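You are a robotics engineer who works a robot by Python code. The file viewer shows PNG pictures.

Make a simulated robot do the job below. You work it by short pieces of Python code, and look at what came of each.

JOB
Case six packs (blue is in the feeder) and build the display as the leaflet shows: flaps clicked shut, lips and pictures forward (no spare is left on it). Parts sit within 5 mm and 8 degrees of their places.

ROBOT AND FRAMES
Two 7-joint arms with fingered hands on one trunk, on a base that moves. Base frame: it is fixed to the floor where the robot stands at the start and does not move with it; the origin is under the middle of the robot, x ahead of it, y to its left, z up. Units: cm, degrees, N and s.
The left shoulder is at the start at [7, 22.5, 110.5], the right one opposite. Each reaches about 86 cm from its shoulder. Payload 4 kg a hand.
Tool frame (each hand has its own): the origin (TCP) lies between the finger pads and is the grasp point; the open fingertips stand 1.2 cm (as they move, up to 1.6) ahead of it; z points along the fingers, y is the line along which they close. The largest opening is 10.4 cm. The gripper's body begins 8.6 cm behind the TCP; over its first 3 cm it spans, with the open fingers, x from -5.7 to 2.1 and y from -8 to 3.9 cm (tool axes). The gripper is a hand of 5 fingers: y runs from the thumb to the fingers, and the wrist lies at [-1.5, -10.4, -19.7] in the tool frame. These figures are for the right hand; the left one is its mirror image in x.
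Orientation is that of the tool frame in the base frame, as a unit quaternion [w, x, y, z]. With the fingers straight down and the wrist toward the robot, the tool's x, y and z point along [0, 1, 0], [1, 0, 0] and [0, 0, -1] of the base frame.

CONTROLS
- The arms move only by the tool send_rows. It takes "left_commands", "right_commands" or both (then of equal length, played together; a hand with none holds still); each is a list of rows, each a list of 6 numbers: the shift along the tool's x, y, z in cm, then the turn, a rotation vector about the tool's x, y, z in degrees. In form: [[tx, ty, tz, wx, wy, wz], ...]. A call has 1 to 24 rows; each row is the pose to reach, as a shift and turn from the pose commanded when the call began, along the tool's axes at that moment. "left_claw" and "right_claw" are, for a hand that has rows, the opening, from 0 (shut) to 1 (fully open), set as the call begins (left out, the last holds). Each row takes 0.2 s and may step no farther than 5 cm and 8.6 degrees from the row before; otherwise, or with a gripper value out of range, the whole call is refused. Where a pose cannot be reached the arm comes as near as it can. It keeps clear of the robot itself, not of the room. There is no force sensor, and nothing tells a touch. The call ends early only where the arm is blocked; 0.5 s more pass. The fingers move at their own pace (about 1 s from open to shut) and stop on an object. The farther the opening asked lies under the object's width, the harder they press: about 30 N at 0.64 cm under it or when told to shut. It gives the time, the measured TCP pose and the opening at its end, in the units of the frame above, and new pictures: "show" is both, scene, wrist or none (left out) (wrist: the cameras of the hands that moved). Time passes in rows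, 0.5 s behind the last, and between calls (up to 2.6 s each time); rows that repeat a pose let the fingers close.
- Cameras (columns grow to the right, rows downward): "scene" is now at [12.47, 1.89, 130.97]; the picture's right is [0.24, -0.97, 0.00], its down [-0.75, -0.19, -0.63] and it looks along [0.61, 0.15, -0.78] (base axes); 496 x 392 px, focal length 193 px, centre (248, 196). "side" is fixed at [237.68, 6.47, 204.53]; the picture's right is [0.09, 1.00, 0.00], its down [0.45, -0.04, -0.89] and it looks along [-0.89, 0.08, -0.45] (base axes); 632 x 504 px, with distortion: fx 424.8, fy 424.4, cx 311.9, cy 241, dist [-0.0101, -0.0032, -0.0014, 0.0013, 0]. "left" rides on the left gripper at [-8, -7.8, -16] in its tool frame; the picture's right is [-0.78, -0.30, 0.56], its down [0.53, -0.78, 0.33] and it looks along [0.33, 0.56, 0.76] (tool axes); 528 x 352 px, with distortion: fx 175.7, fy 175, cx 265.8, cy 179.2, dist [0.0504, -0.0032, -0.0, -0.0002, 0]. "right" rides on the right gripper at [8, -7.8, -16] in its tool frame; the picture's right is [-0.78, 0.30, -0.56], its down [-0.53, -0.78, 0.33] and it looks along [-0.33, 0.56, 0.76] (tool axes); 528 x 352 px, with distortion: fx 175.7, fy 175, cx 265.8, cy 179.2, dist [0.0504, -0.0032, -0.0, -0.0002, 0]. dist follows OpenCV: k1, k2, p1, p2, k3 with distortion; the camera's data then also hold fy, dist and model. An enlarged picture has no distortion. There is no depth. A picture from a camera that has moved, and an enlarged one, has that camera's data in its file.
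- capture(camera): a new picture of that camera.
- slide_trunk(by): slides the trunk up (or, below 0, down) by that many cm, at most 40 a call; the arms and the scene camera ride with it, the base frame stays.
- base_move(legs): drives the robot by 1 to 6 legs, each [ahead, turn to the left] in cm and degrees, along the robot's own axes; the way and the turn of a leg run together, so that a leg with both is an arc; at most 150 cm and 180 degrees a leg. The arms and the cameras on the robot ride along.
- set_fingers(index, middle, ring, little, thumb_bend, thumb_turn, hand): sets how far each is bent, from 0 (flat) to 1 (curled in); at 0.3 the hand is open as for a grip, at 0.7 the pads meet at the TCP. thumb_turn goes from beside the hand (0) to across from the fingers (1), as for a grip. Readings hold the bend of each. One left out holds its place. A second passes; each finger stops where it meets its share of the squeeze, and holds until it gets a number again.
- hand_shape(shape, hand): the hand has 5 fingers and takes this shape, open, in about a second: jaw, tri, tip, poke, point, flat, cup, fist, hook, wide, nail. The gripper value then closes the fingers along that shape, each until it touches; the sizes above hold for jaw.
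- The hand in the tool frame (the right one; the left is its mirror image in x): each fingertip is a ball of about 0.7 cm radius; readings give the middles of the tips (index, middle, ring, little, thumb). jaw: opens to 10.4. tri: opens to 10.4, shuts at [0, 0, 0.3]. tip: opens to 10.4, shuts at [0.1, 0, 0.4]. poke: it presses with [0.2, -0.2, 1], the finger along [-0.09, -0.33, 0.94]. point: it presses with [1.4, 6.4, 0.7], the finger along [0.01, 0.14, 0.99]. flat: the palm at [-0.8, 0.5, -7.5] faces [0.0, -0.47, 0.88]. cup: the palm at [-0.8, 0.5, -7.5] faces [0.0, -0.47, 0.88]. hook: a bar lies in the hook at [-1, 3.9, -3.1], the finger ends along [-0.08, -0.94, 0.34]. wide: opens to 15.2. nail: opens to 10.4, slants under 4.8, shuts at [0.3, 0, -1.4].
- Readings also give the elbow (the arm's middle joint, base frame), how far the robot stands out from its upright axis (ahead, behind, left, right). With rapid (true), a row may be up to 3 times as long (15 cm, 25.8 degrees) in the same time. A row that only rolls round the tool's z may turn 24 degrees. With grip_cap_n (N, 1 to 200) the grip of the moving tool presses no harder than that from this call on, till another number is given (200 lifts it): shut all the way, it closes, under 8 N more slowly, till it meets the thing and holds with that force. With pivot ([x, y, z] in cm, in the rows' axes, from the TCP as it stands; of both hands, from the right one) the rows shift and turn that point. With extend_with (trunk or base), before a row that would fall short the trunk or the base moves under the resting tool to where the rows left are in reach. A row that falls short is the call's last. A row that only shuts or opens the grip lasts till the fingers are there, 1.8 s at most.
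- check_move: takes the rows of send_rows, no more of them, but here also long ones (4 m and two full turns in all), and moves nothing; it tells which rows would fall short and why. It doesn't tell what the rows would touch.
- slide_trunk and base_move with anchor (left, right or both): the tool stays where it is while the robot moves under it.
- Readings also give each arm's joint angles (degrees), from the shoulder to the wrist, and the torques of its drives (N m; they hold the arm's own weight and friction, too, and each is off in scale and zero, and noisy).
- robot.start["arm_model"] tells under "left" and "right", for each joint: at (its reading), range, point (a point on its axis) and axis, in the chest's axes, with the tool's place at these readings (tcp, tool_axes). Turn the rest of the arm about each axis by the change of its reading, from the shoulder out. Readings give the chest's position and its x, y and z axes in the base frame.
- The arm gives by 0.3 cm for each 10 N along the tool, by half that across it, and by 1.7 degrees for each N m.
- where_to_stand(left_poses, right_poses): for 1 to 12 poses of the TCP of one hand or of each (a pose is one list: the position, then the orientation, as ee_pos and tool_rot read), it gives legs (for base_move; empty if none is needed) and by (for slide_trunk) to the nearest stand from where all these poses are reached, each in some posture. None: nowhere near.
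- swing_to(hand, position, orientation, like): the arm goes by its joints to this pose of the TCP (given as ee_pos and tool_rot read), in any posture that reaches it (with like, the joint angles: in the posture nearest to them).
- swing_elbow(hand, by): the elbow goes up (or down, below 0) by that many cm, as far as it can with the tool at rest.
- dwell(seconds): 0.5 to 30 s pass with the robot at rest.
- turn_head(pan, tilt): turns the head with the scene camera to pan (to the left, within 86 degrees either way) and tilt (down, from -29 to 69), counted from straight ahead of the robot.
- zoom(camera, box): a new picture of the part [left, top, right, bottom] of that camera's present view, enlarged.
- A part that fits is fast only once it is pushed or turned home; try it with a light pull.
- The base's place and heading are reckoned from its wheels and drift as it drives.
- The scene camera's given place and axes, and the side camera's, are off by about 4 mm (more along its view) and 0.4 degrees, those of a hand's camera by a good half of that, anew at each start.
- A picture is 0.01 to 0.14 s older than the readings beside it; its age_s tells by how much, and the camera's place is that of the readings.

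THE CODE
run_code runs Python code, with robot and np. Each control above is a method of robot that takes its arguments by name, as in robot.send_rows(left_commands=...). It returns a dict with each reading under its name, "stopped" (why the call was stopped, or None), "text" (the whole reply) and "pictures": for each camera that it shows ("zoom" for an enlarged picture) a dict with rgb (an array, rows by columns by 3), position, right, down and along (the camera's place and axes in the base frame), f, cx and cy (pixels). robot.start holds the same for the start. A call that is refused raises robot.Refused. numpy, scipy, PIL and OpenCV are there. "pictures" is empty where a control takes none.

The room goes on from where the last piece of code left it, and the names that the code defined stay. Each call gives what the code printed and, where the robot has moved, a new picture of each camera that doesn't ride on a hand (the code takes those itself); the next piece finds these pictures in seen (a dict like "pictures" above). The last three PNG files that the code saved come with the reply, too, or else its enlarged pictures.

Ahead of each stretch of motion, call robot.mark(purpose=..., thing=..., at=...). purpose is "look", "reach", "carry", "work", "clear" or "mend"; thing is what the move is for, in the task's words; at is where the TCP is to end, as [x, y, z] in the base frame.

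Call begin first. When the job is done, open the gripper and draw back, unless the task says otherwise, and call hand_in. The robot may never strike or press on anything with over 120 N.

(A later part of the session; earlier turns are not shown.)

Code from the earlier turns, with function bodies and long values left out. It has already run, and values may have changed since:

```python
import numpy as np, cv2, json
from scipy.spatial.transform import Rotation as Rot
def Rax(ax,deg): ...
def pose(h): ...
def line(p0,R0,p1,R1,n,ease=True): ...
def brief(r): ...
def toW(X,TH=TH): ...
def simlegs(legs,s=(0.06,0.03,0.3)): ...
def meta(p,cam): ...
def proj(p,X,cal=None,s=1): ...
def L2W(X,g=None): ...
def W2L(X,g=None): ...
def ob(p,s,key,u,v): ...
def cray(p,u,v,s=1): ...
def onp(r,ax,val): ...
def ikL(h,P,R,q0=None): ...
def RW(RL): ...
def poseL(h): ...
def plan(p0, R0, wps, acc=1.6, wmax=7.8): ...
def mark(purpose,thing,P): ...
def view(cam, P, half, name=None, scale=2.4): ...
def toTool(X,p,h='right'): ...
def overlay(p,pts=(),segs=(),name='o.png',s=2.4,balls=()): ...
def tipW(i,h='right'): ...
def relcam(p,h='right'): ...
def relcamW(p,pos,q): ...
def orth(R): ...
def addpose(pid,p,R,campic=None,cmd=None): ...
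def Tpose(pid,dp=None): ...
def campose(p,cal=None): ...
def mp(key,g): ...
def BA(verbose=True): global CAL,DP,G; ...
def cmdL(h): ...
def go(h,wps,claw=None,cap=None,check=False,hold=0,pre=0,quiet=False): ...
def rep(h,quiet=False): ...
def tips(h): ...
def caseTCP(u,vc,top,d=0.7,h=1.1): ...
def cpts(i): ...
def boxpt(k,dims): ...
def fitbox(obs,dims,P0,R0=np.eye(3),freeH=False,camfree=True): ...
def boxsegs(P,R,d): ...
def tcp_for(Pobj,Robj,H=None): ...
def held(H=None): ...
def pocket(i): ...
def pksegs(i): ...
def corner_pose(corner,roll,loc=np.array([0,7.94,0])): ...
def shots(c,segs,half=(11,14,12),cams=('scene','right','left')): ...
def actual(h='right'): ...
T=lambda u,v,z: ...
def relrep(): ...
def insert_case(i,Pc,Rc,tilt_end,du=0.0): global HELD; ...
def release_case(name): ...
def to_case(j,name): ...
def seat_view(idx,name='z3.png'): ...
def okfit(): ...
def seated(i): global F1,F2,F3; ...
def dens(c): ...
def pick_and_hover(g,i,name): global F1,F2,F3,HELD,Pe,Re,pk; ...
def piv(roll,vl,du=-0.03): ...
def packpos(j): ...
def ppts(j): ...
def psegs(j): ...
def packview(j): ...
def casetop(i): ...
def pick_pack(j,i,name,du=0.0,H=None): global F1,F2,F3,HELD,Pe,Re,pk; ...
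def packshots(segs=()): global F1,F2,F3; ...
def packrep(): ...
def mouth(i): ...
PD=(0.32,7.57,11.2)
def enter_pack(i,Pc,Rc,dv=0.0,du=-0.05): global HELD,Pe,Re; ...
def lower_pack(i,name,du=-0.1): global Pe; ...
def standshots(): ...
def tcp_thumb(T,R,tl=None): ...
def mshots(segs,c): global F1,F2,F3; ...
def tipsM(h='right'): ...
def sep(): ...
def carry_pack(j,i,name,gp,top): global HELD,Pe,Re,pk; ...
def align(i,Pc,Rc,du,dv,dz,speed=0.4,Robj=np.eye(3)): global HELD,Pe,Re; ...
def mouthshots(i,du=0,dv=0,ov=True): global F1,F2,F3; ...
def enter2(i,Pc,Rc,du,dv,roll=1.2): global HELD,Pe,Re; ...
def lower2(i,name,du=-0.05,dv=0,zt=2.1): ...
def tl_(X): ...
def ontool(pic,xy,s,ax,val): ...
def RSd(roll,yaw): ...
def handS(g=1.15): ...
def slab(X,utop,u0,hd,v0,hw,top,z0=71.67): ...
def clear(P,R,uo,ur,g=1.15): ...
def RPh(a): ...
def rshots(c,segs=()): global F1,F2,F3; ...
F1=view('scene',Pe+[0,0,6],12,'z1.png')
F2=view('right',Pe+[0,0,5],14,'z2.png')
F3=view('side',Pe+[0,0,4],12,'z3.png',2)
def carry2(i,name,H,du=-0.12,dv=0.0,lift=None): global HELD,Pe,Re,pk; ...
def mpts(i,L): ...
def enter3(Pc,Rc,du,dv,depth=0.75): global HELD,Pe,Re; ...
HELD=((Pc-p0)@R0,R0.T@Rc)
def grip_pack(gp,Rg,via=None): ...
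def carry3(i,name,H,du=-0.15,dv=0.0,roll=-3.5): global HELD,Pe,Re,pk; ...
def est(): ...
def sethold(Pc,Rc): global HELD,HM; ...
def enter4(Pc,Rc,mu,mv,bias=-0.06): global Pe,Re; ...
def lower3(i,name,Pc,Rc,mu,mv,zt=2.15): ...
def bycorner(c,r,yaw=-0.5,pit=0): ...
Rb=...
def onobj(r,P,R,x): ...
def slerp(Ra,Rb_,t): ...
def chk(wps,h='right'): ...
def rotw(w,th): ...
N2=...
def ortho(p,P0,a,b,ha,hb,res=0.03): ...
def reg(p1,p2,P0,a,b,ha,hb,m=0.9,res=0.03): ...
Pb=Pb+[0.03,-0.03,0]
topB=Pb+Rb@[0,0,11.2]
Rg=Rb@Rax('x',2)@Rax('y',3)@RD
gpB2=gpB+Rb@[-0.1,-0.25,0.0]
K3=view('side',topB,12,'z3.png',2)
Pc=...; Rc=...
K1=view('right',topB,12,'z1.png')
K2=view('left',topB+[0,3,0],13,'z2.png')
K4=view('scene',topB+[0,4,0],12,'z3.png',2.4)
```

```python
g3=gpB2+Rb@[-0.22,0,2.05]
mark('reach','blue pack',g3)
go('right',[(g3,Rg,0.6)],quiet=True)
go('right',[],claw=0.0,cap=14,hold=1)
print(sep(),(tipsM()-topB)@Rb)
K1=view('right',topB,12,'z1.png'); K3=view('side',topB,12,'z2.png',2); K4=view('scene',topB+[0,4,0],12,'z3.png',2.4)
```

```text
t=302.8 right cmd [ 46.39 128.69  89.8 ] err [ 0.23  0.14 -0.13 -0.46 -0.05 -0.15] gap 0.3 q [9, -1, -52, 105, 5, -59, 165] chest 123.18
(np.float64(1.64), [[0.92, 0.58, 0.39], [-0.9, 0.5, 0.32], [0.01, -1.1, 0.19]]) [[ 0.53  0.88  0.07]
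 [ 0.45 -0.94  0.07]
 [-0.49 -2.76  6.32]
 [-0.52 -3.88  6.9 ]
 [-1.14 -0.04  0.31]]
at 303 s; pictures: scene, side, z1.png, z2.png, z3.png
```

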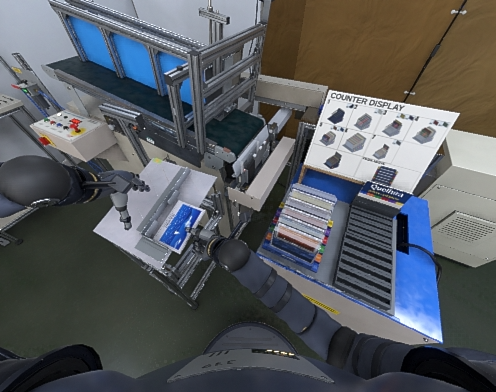

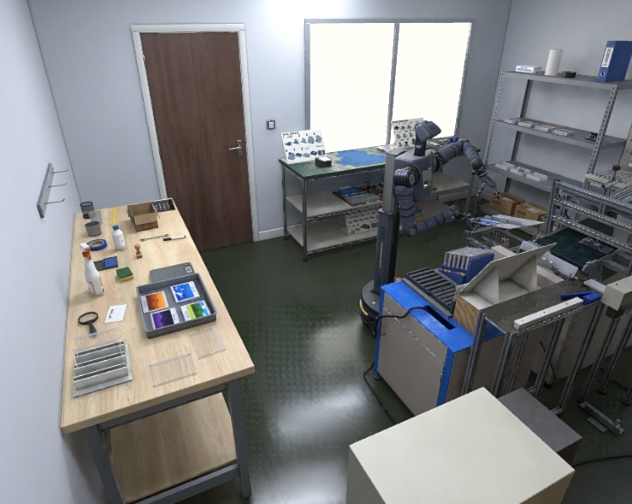

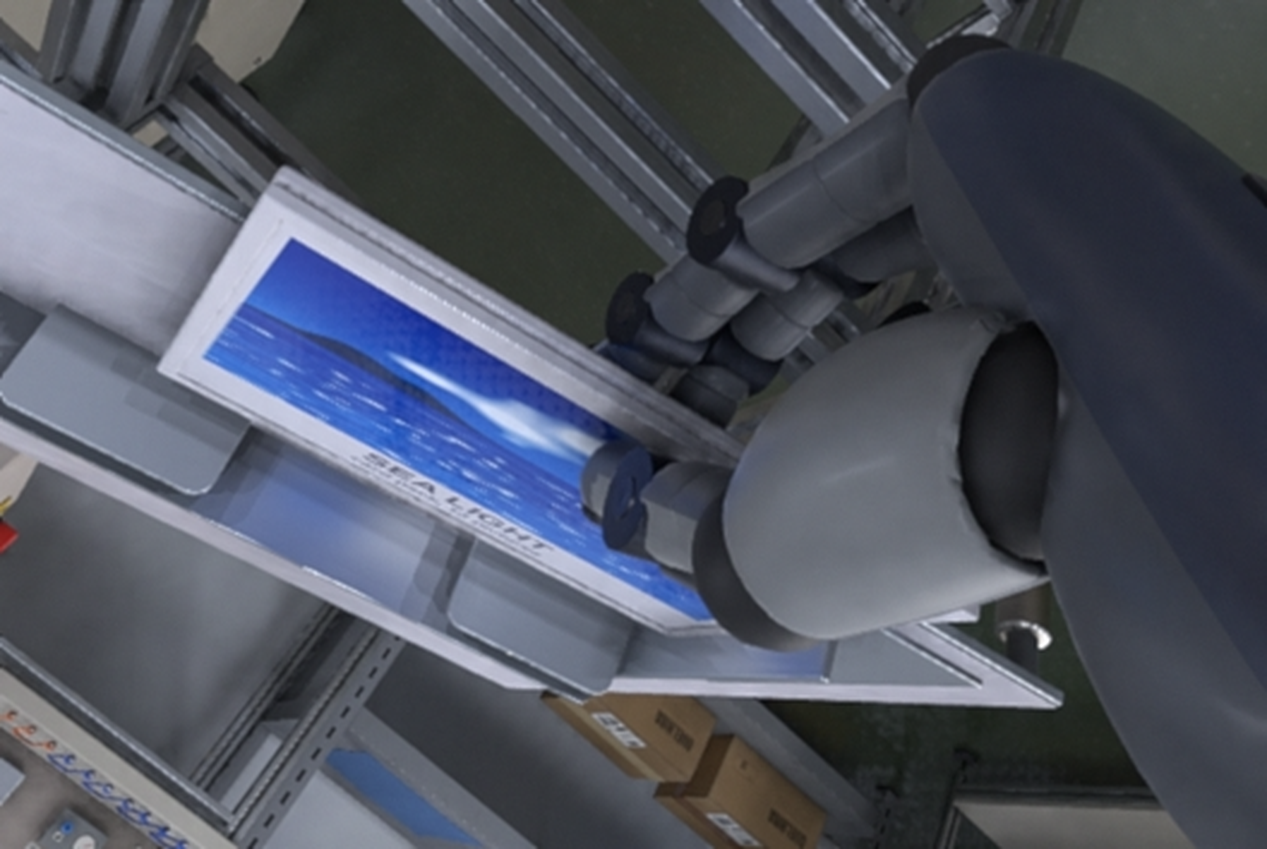

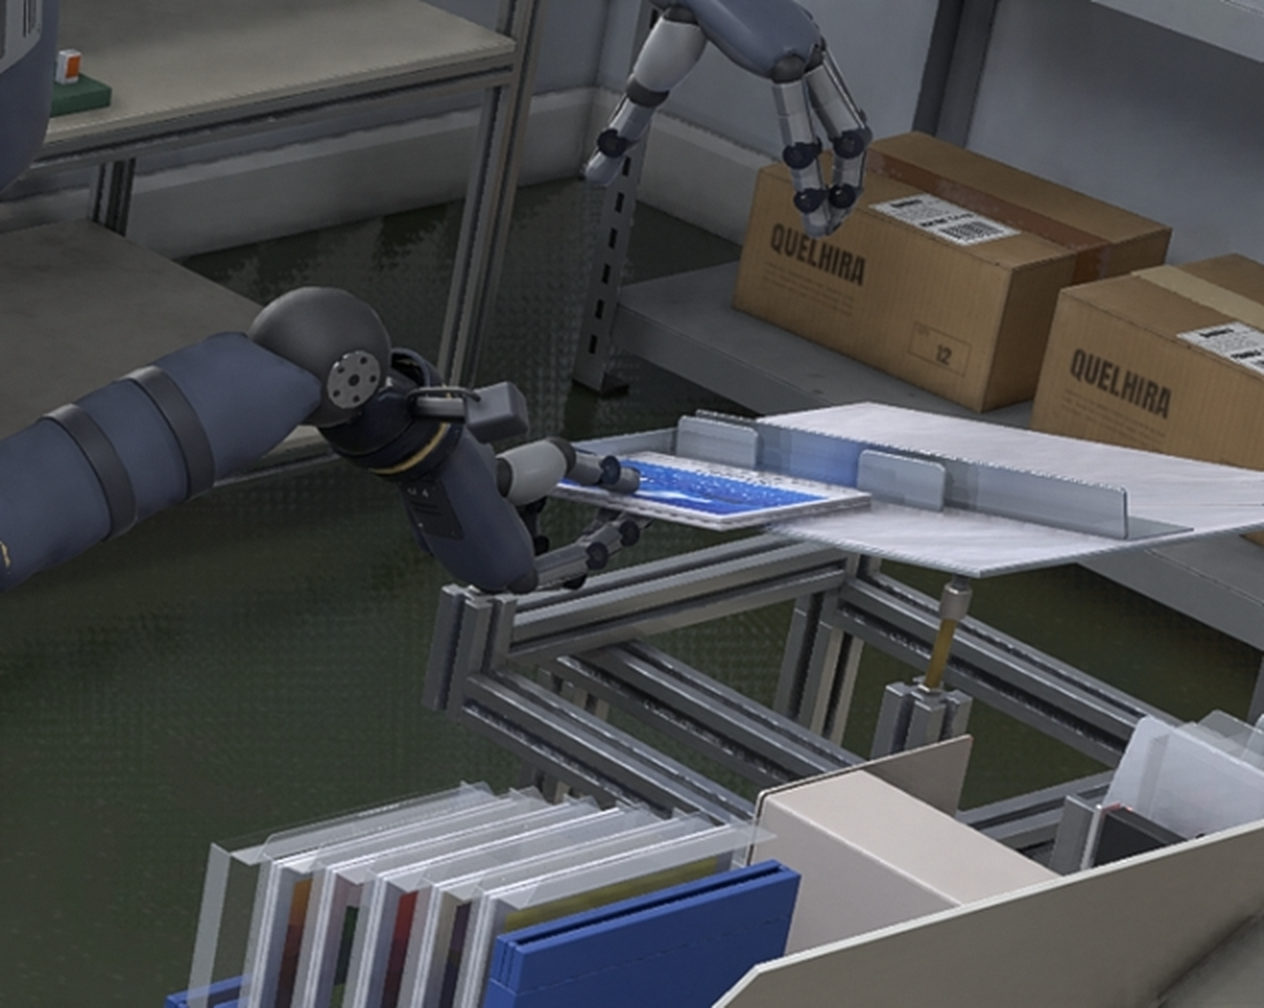

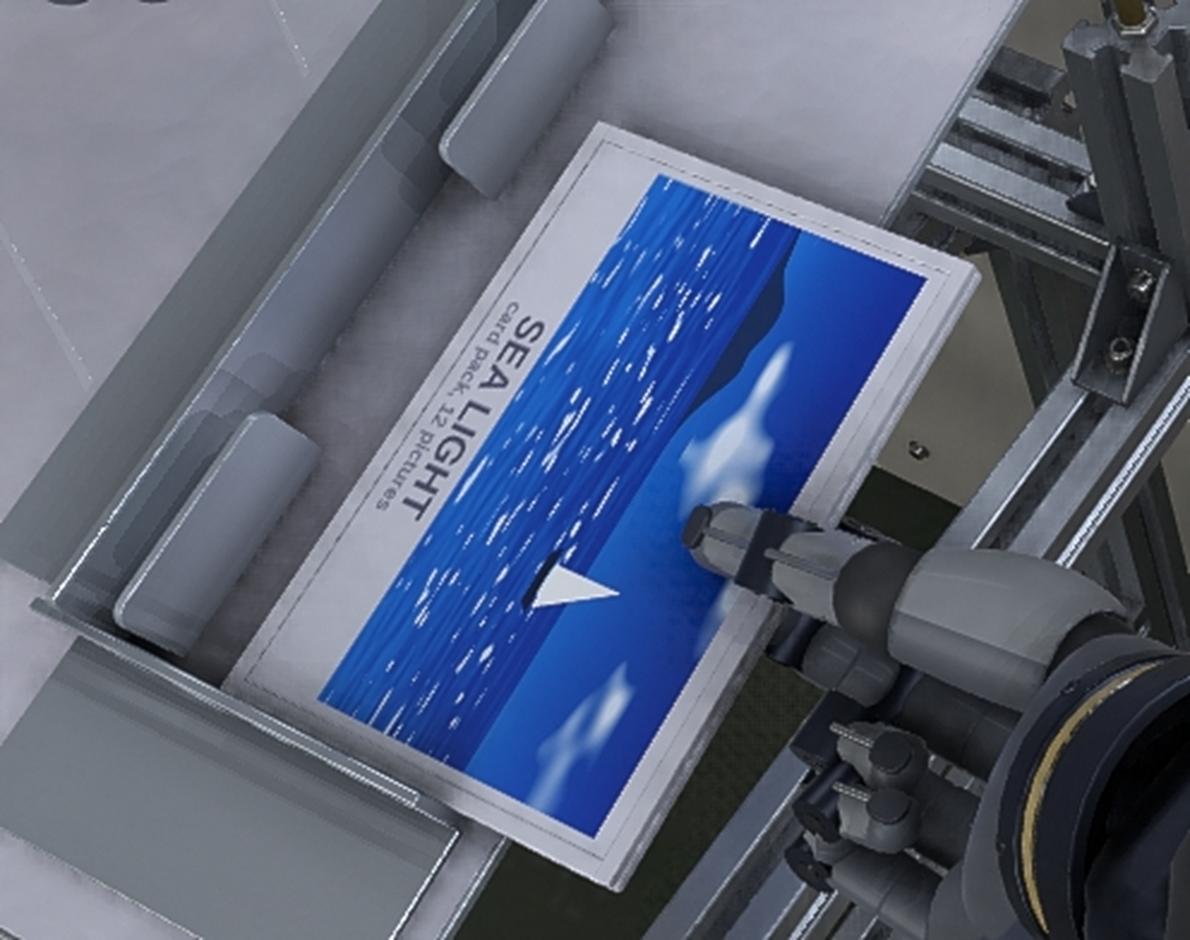

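```python
Pc=Pb+Rb@[-0.2,0,1.95]; Rc=Rb.copy(); sethold(Pc,Rc); pk=casetop(0)
p0,R0=cmdL('right')
P3,R3=tcp_for(pk+[-0.15,-0.5,2.2],Rax('z',-0.6)@Rax('x',-6))
w=[(p0+Rb@[-2.5,0,2.0],R0,1.2,2.0),(np.array([48.5,117,96.]),slerp(R0,R3,0.42),3.0,4.0),(np.array([56.5,104,98.2]),slerp(R0,R3,0.92),3.0,3.0),(P3,R3,1.8)]
ok=go('right',w,check=True)
worst=9
for P,R in plan(p0,R0,w):
    Po=P+R@HELD[0]; Ro=R@HELD[1]; X=np.array([Po+Ro@[0.32*sx,7.57*sy,z] for sx in(-1,1) for sy in np.linspace(-1,1,7) for z in np.linspace(0,11.2,9)])
    Xo=(X-Pb)@Rb; m=Xo[:,2]<10.3; tray=(0.32-Xo[m,0]).min() if m.any() else None
    m2=(X[:,0]>58.5)&(X[:,1]<107); st=(X[m2,2]-(84.4+np.maximum(0,(X[m2,0]-61.4))*1.0)).min() if m2.any() else None
    print(P.round(1),None if tray is None else round(tray,1),None if st is None else round(st,1),round(X[:,2].min(),1))
print(ok)
```

```text
21 rows; every row is in reach
[ 46.2 128.1  90.7] 1.0 None 87.9
[ 46.  127.4  91.6] 1.9 None 88.8
[ 46.  126.7  92.3] 2.4 None 89.3
[ 46.3 125.3  93. ] 1.8 None 88.9
[ 46.7 123.7  93.6] 0.9 None 88.2
[ 47.1 122.   94.2] 1.0 None 87.7
[ 47.6 120.4  94.8] 2.0 None 87.2
[ 48.  118.8  95.3] 2.3 None 86.8
[ 48.7 117.1  95.8] None None 86.5
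[ 49.5 115.4  96.3] None None 86.3
[ 50.6 113.6  96.6] None None 86.2
[ 51.7 111.8  96.9] None None 86.2
[ 52.8 110.   97.2] None None 86.4
[ 53.9 108.2  97.5] None None 86.8
[ 55.  106.5  97.8] None None 87.3
[ 56.1 104.6  98. ] None None 87.9
[ 57.1 103.2  97.9] None None 87.9
[ 58.  101.8  97.5] None 10.1 87.4
[ 59.  100.4  97.1] None 2.6 86.8
[60.  98.9 96.7] None 1.8 86.2
[60.7 98.  96.4] None 1.4 85.8
True
at 303 s; pictures: scene, side
```

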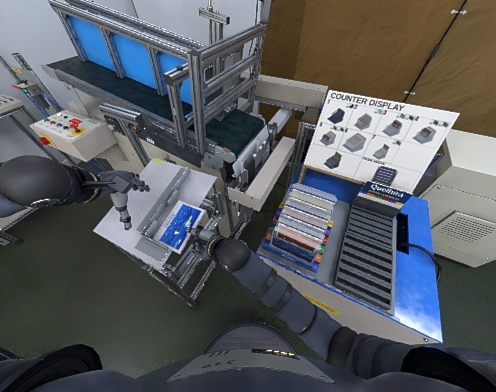

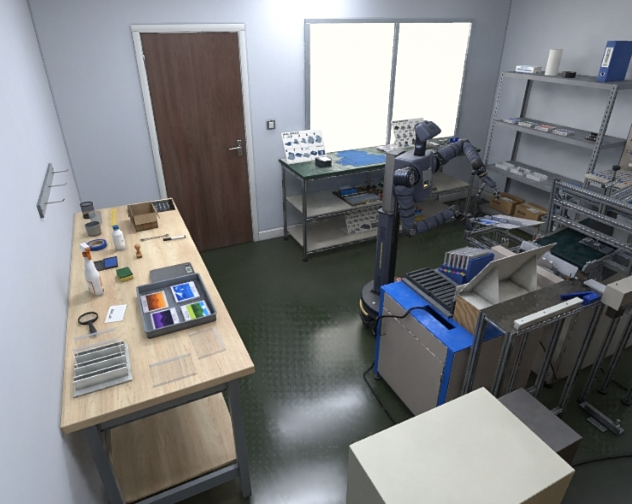

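```python
M0=view('scene',pk+[1,0,0],11,'z0.png')
w=[(p0+Rb@[-2.8,0,2.0],R0,1.2,2.0),(np.array([48.5,117,97.3]),slerp(R0,R3,0.38),3.0,4.0),(np.array([56.5,104,98.4]),slerp(R0,R3,0.92),3.0,3.0),(P3,R3,1.8)]
if go('right',w,check=True):
    mark('carry','blue pack',P3)
    go('right',w); print(sep()); Pe,Re=held(); mouthshots(0,ov=False)
```

```text
22 rows; every row is in reach
t=307.7 right cmd [60.66 98.03 96.43] err [ 0.09  0.02 -0.18 -0.17  0.09 -0.18] gap 0.09 q [88, 37, -102, 131, 53, -102, 120] chest 122.92
(np.float64(1.58), [[0.82, 0.53, 0.44], [-0.79, 0.72, 0.39], [-0.07, -0.96, 0.3]])
at 308 s; pictures: scene, side, z1.png, z2.png, z3.png
```

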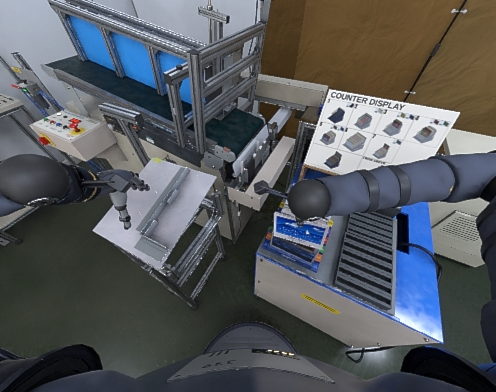

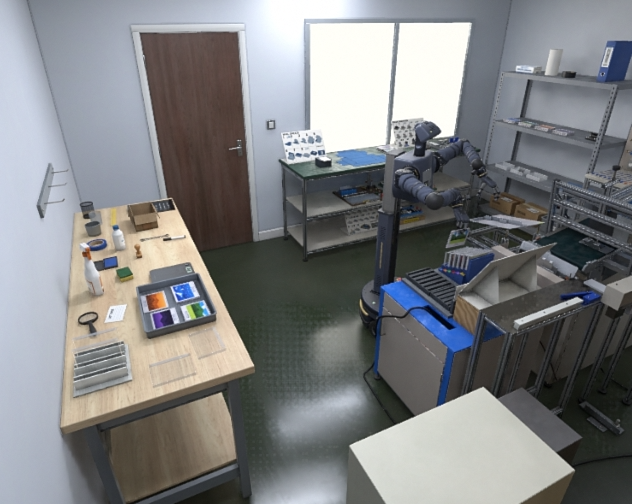

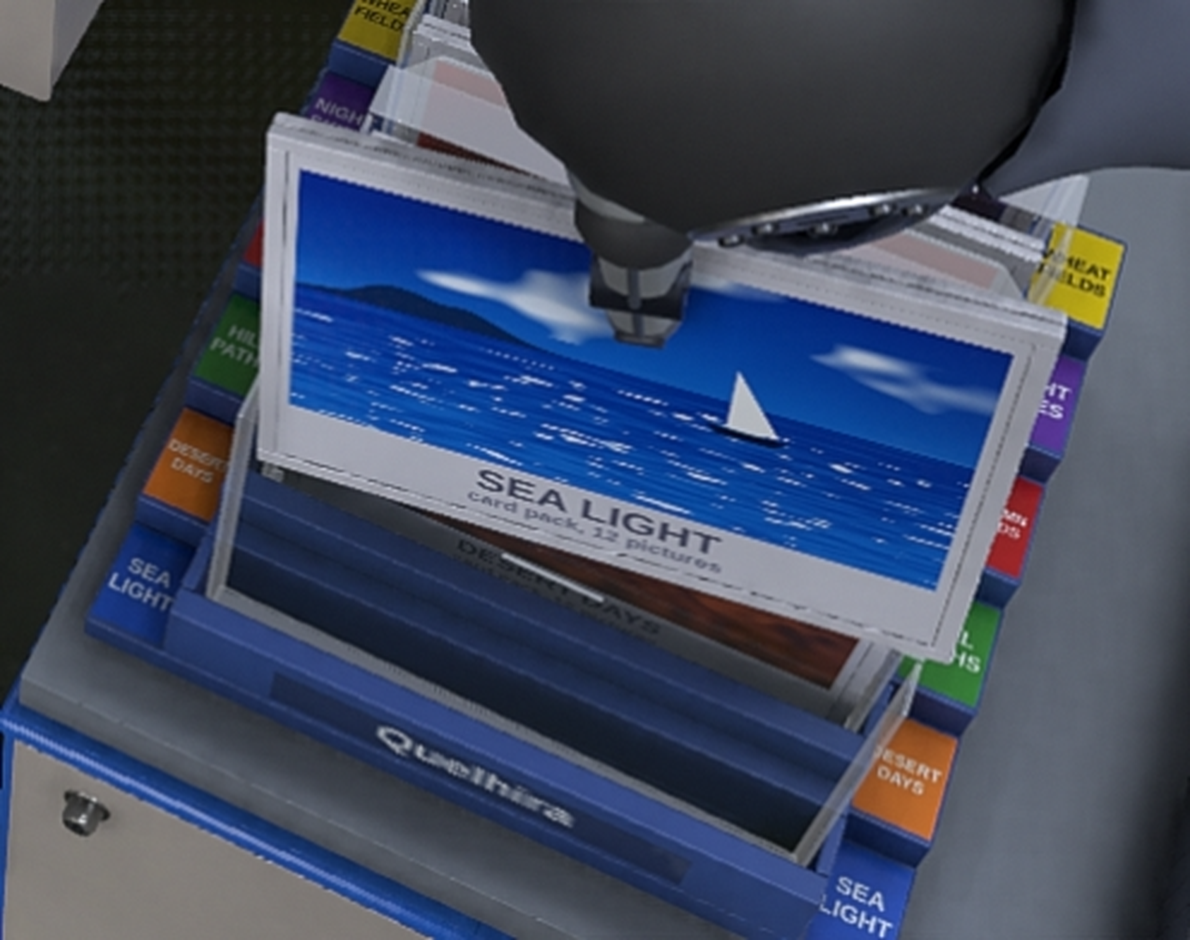

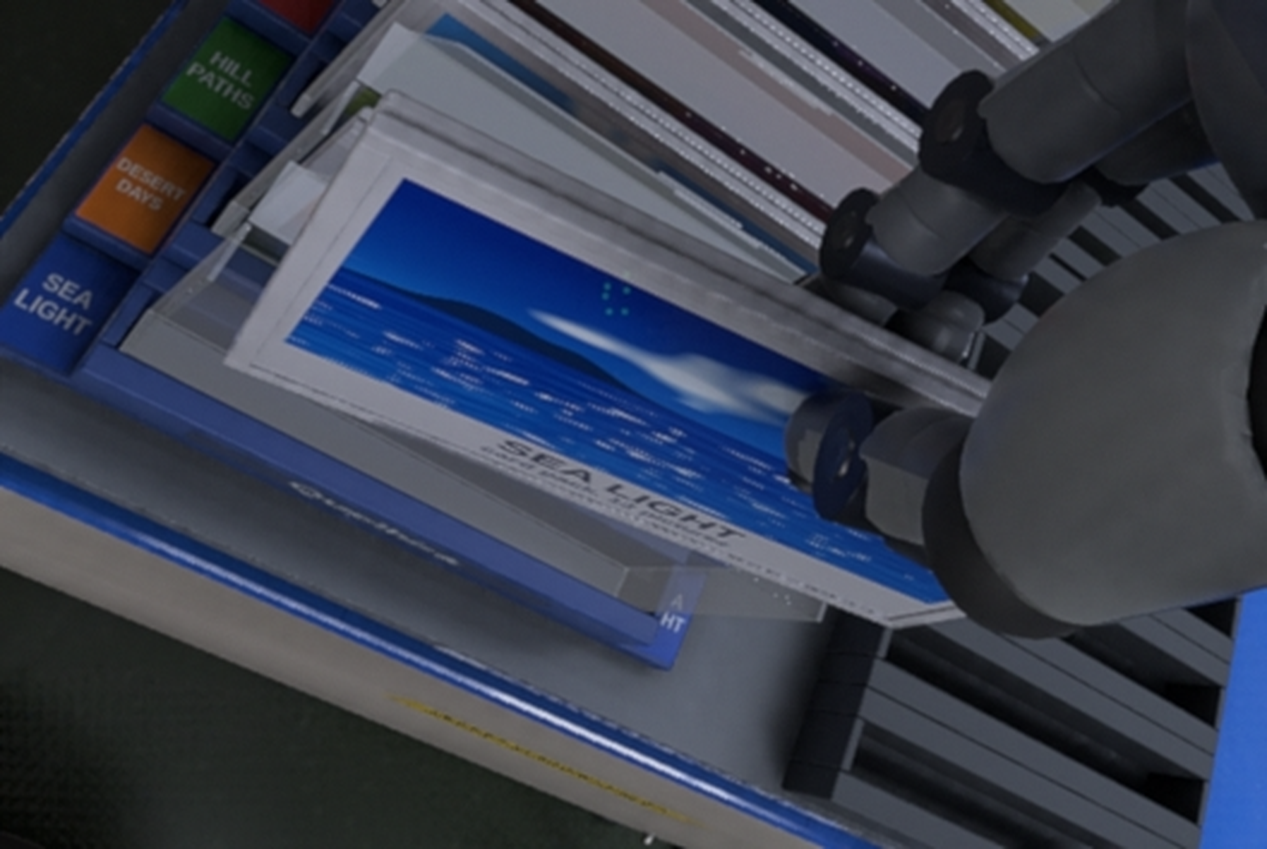

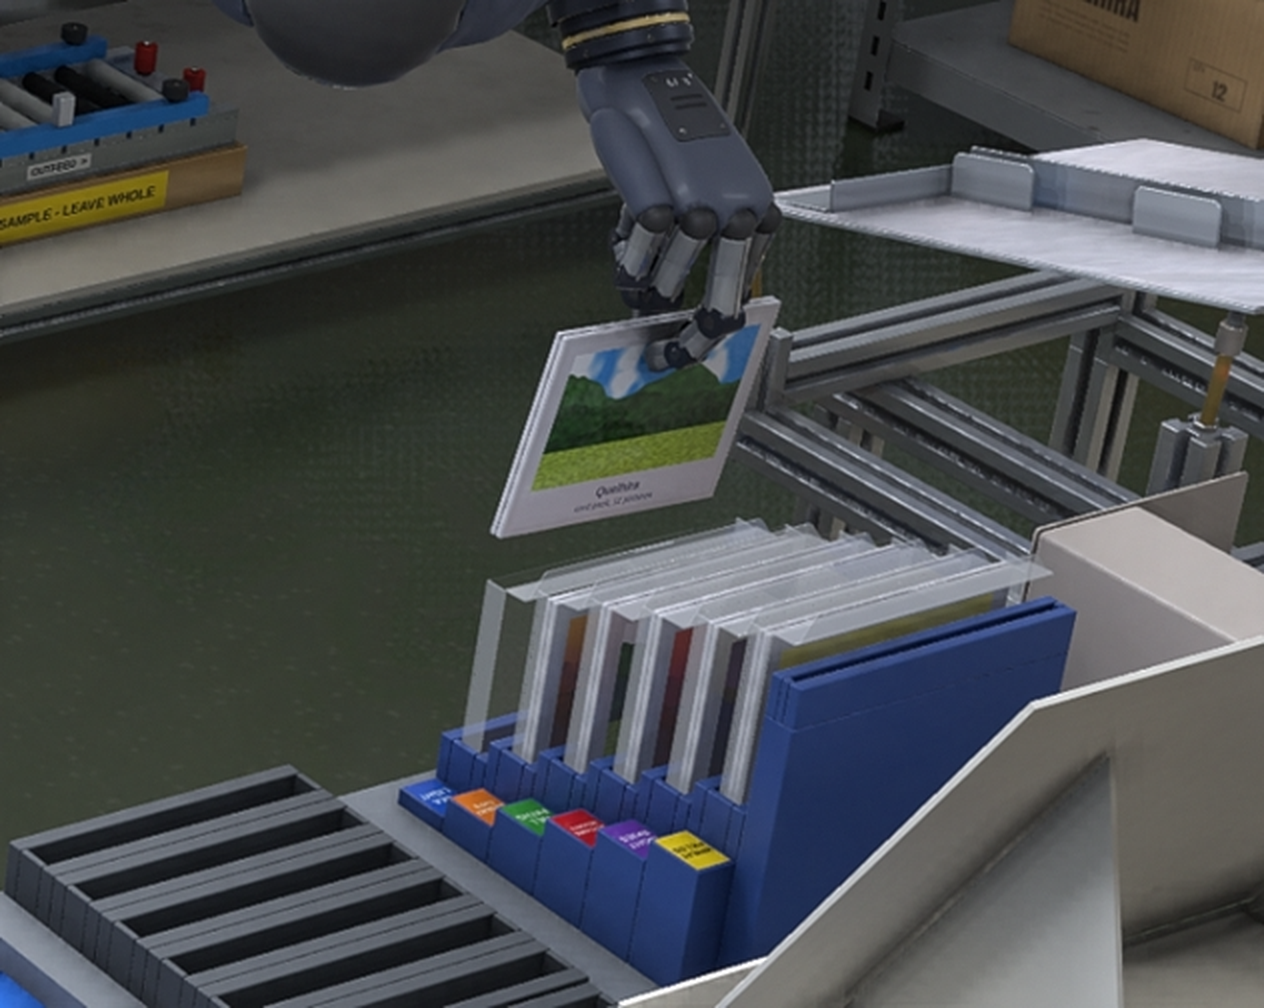

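```python
Pc,Rc=fitbox([(F1,2.4,{'tBL':(275,112),'tFL':(265,135),'bFL':(258,462),'bFR':(950,664),'tBR':(1067,315)}),(F2,2.4,{'tBL':(392,88),'tFL':(371,121),'bFL':(225,365),'bFR':(891,628)}),(F3,2,{'tBL':(780,301),'tBR':(563,336),'bBR':(497,539),'bBL':(712,497)})],PD,pk+[0,-0.5,2],Rax('x',-6))
for k in ['bFL','bBL','bFR','bBR']: print(k,Pc+Rc@boxpt(k,PD)-pk)
overlay(F1,segs=boxsegs(Pc,Rc,PD),name='z1.png'); overlay(F2,segs=boxsegs(Pc,Rc,PD)+mouth(0),name='z2.png'); overlay(M0,name='z3.png')
```

```text
bottom [59.64 97.19 86.21] rot [-6.56  5.15  4.05] H 11.2 sd [  0.03   0.02   0.03   0.12   0.18   0.15 100.  ] res [2, 1, 2, 0, 0, 0, -1, 3, -1, -1, 0, -1, -1, 3, 1, -1, 1, 0, 2, -1, 3, 0, 3, -2, 1, -1]
bFL [-2.04  6.92  0.99]
bBL [-1.41  6.96  0.93]
bFR [-0.9  -8.08  2.67]
bBR [-0.26 -8.04  2.61]
at 308 s; pictures: z1.png, z2.png, z3.png
```

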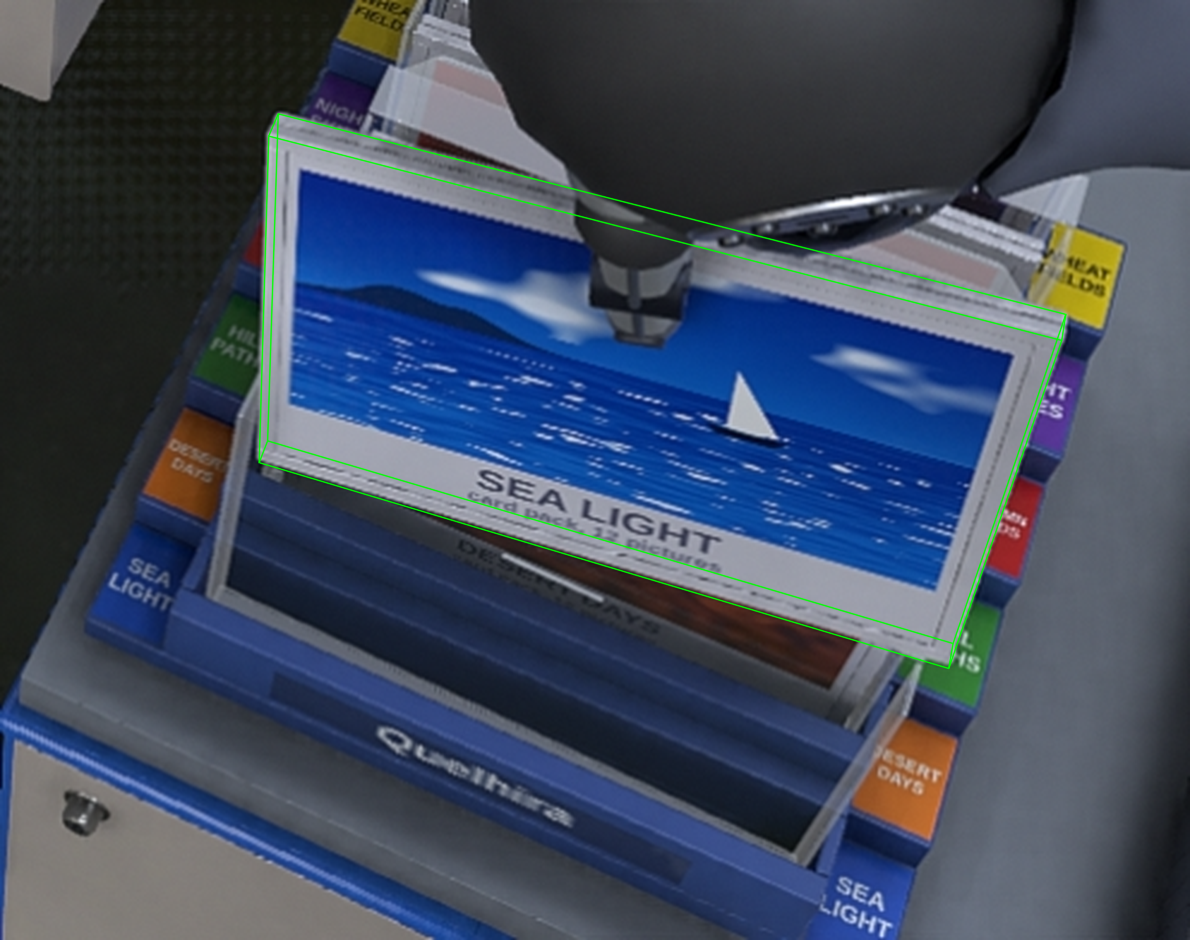

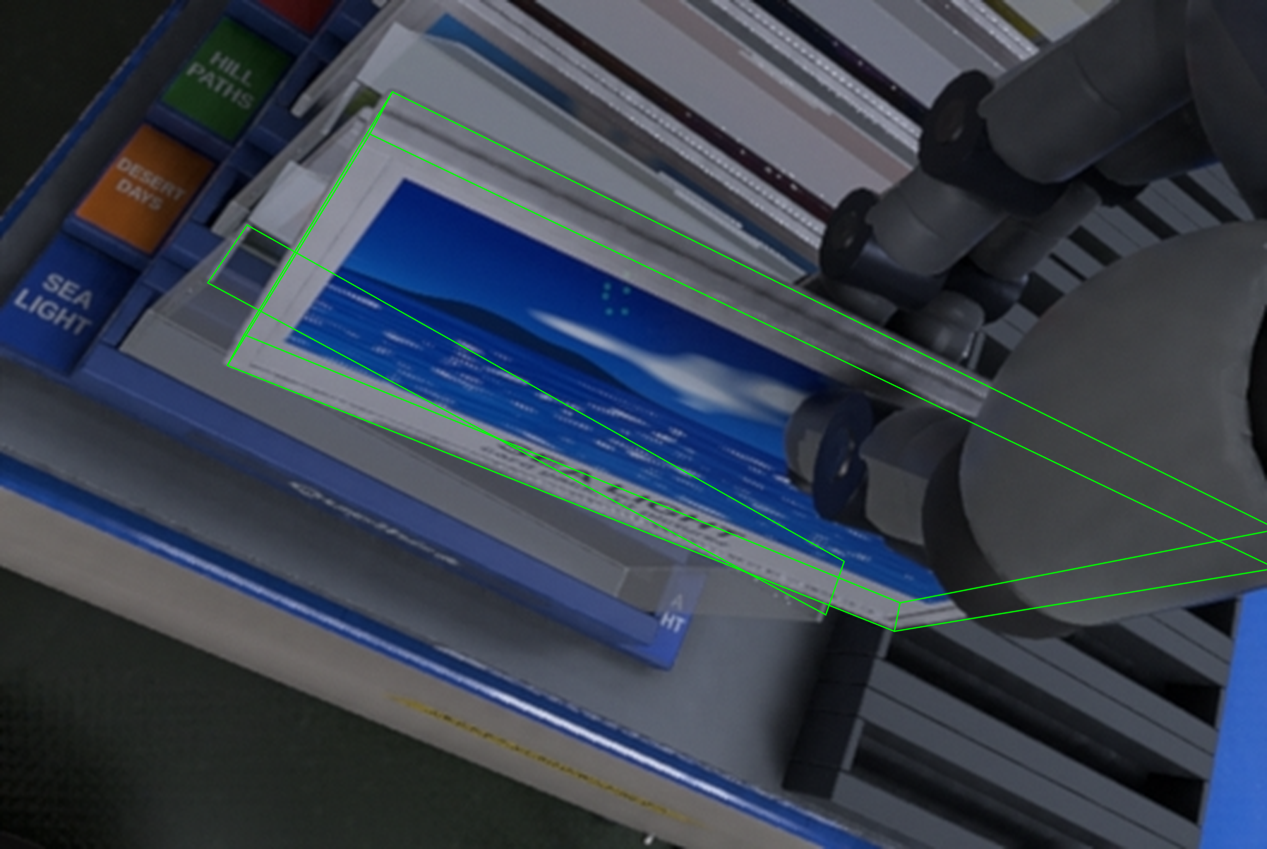

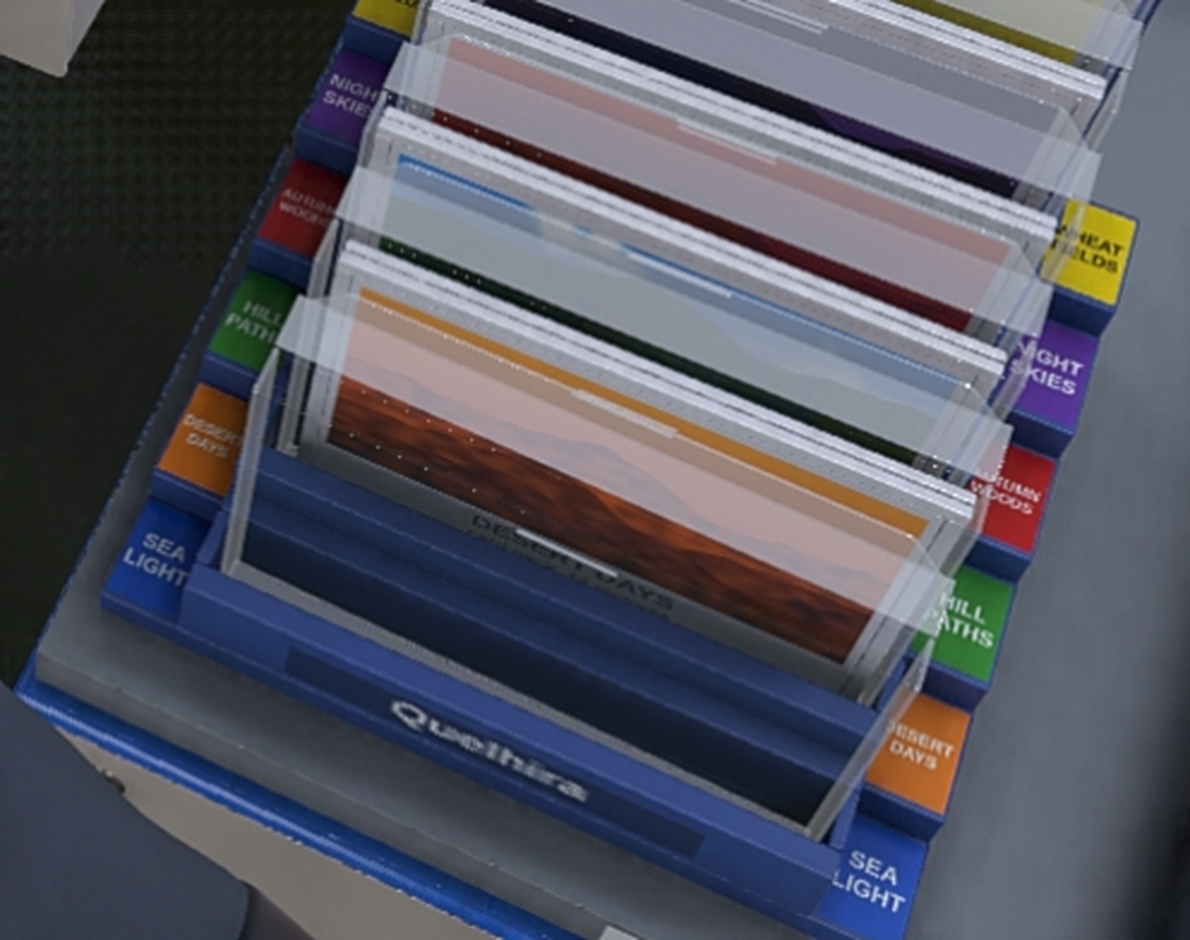

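```python
mpts(0,[('BL',M0,(276,349)),('FL',M0,(252,388)),('BR',M0,(936,636)),('FR',M0,(920,690)),('rBL',F2,(248,227)),('rFL',F2,(211,283)),('rFR',F2,(820,620))])
sethold(Pc,Rc)
A=bycorner((-0.1,-8.15,2.25),-6,yaw=-0.75,pit=0.5); print(A[0]-pk)
if go('right',[(A[0],A[1],0.5)],check=True):
    go('right',[(A[0],A[1],0.5)]); print(sep()); Pe,Re=held(); mouthshots(0,ov=False)
```

```text
BL [0.69 7.86]
FL [-0.53  7.97]
BR [ 0.54 -7.96]
FR [-0.86 -7.95]
rBL [0.64 7.89]
rFL [-0.65  7.88]
rFR [-0.85 -7.85]
[ 0.2   0.08 11.74]
5 rows; every row is in reach
t=309.0 right cmd [61.   97.83 96.15] err [ 0.27  0.04 -0.18 -0.24  0.16 -0.19] gap 0.12 q [92, 34, -109, 131, 52, -104, 130] chest 123.31
(np.float64(1.58), [[0.82, 0.53, 0.44], [-0.79, 0.72, 0.39], [-0.07, -0.96, 0.3]])
at 309 s; pictures: scene, side, z1.png, z2.png, z3.png
```

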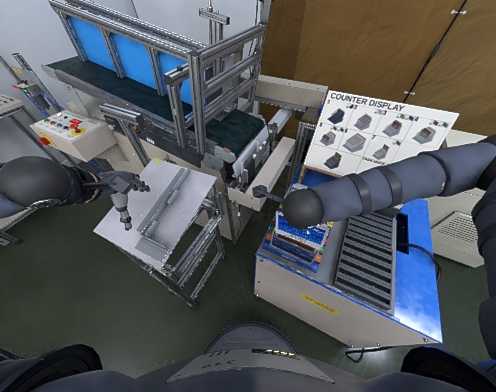

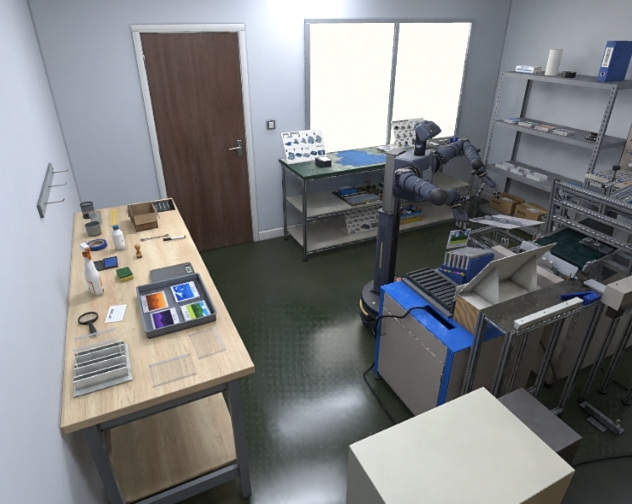

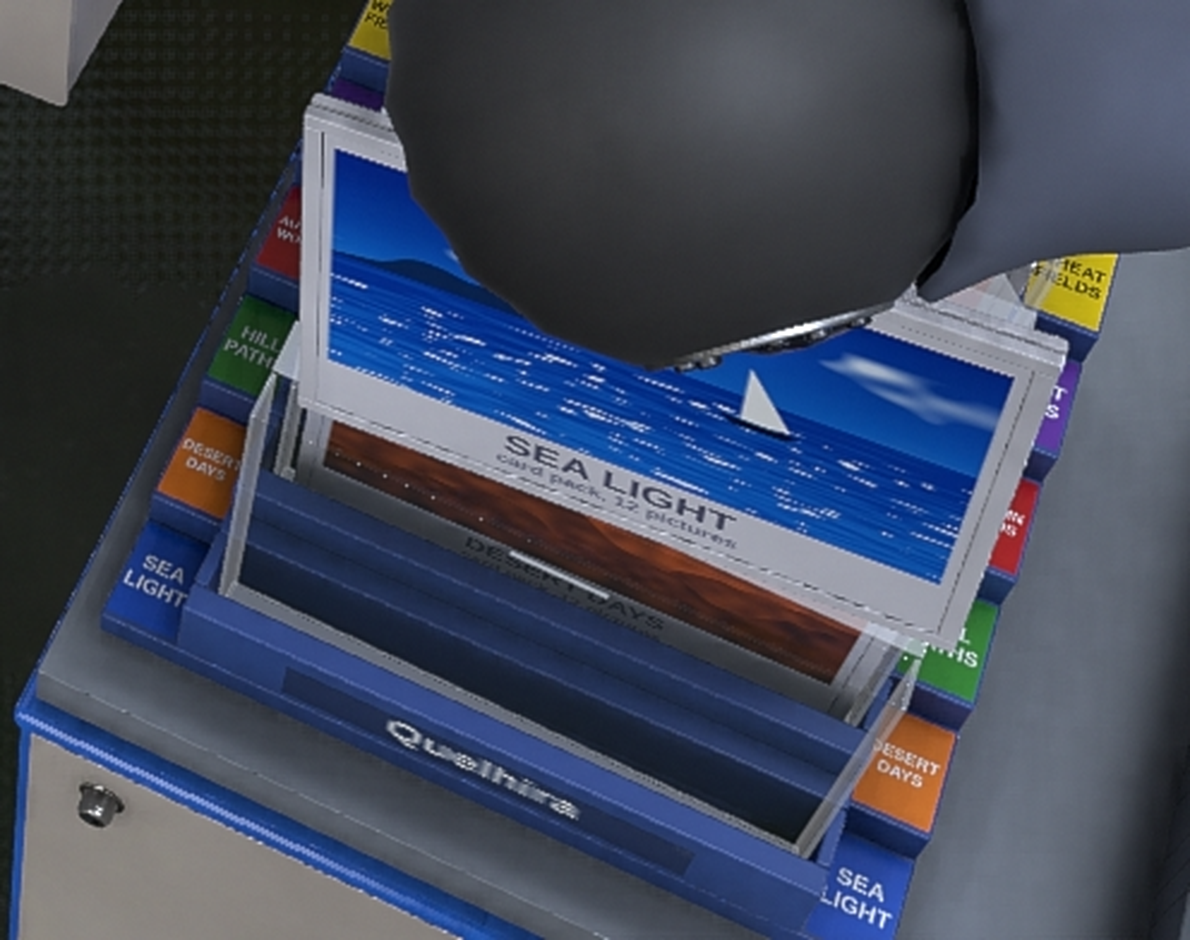

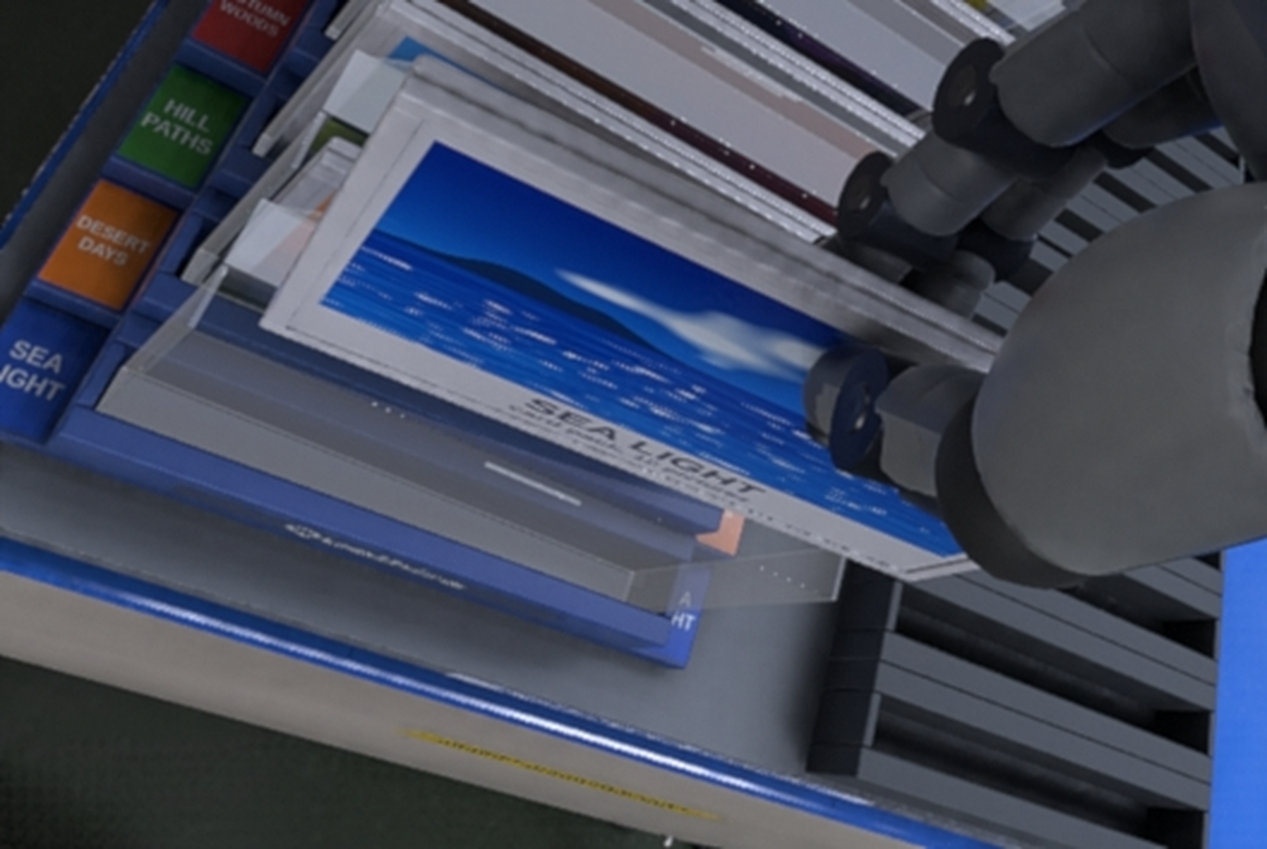

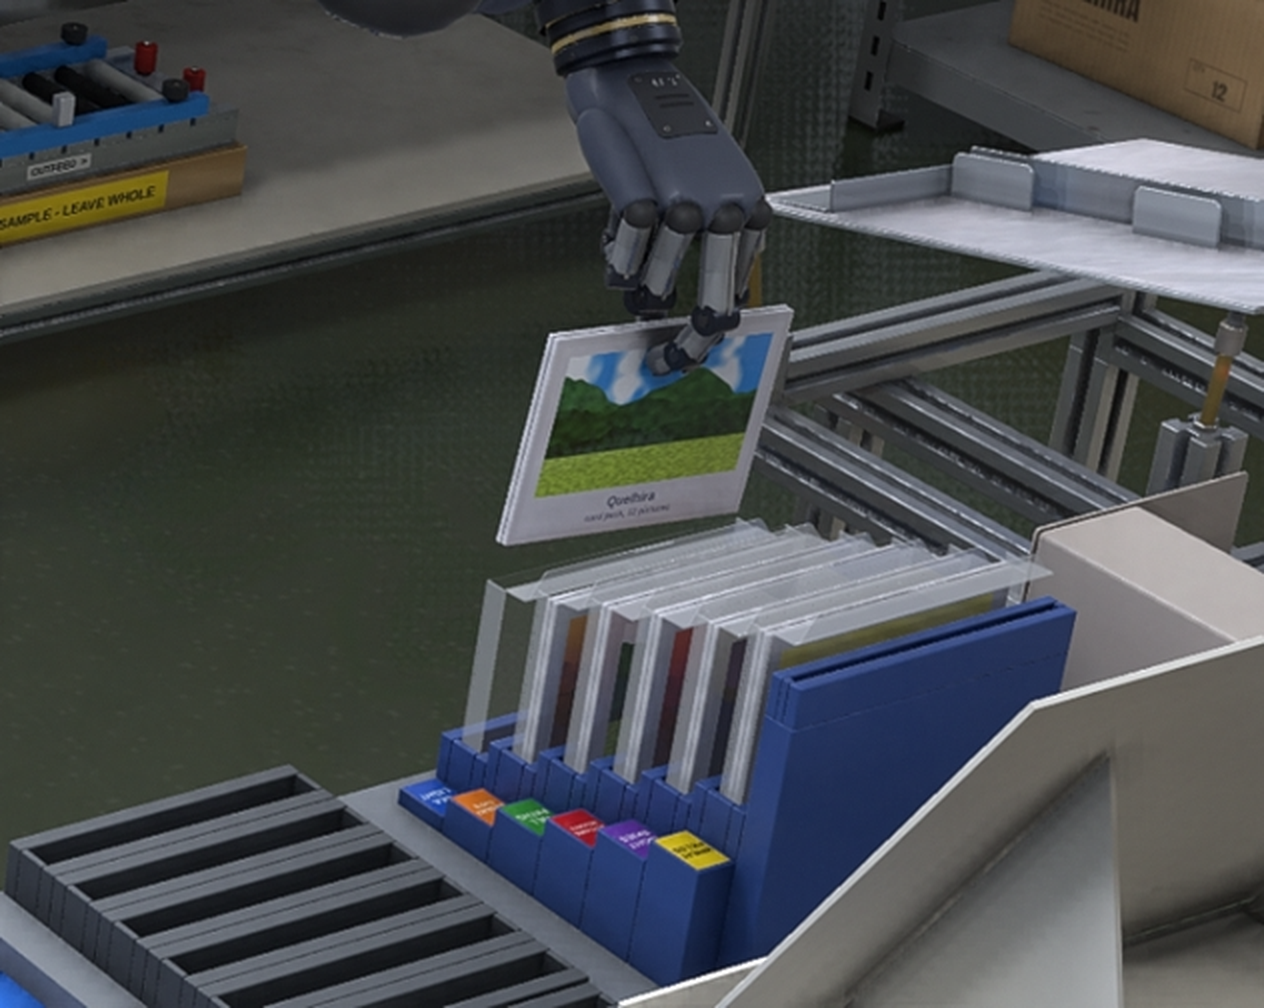

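```python
Pc,Rc=fitbox([(F1,2.4,{'tBL':(313,92),'tFL':(303,114),'bFL':(299,404),'bFR':(958,646),'tBR':(1068,340)}),(F2,2.4,{'tBL':(421,52),'tFL':(402,84),'bFL':(259,323),'bFR':(906,583)}),(F3,2,{'tBL':(793,310),'tBR':(557,338),'bBR':(503,545),'bBL':(738,512)})],PD,pk+[0,-0.5,2],Rax('x',-6))
for k in ['bFL','bBL','bFR','bBR']: print(k,Pc+Rc@boxpt(k,PD)-pk)
print('est',est()[0])
mpts(0,[('BL',F1,(273,375)),('FL',F1,(251,410)),('BR',F1,(922,655)),('FR',F1,(909,705)),('rBL',F2,(223,264)),('rFL',F2,(190,325)),('rFR',F2,(835,599)),('rBR',F2,(846,548))])
zl=Pc+Rc@boxpt('bFL',PD); print('bFL by right',onp(cray(F2,259,323,2.4),2,zl[2])-pk,'by scene',onp(cray(F1,299,404,2.4),2,zl[2])-pk)
zr=Pc+Rc@boxpt('bFR',PD); print('bFR by right',onp(cray(F2,906,583,2.4),2,zr[2])-pk,'by scene',onp(cray(F1,958,646,2.4),2,zr[2])-pk)
```

```text
bottom [60.79 97.12 86.03] rot [-6.09  0.62 -0.58] H 11.2 sd [  0.03   0.02   0.03   0.13   0.18   0.15 100.  ] res [2, 0, 0, 0, 0, 0, -4, 3, 0, 0, 0, 0, -1, 3, 1, -1, 2, -2, 1, 0, 1, -1, 2, 0, 0, 0]
bFL [-0.26  6.9   0.82]
bBL [0.38 6.89 0.82]
bFR [-0.4  -8.16  2.43]
bBR [ 0.24 -8.16  2.42]
est [60.94 97.13 85.86]
BL [0.66 7.86]
FL [-0.46  7.97]
BR [ 0.57 -7.93]
FR [-0.73 -7.96]
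rBL [0.8 7.9]
rFL [-0.51  7.88]
rFR [-0.78 -7.92]
rBR [ 0.45 -7.91]
bFL by right [-0.2   6.89  0.82] by scene [-0.25  6.91  0.82]
bFR by right [-0.45 -8.12  2.43] by scene [-0.25 -8.24  2.43]
at 309 s; pictures: none, as the robot has not moved
```

```python
sethold(Pc,Rc)
kw=dict(yaw=-0.8,pit=0.4)
B=bycorner((-0.11,-8.0,0.6),-6,**kw); C=bycorner((-0.12,-7.52,0.3),-5,**kw); D=bycorner((-0.12,-7.54,-0.6),-2.5,**kw); E=bycorner((-0.1,-7.60,-2.0),0,yaw=-0.8,pit=0)
w=[(B[0],B[1],0.4),(C[0],C[1],0.25),(D[0],D[1],0.3),(E[0],E[1],0.45)]
mark('carry','blue pack',pk+[0,0,2.2])
if go('right',w,check=True):
    go('right',w); print(sep()); Pe,Re=held(); mouthshots(0)
```

```text
12 rows; every row is in reach
t=311.8 right cmd [60.9  97.36 92.55] err [ 0.2   0.03 -0.04 -0.01  0.08 -0.2 ] gap 0.2 q [87, 37, -113, 133, 41, -99, 134] chest 123.31
(np.float64(1.58), [[0.82, 0.53, 0.44], [-0.87, 0.72, 0.41], [-0.07, -0.96, 0.3]])
at 312 s; pictures: scene, side, z1.png, z2.png, z3.png
```

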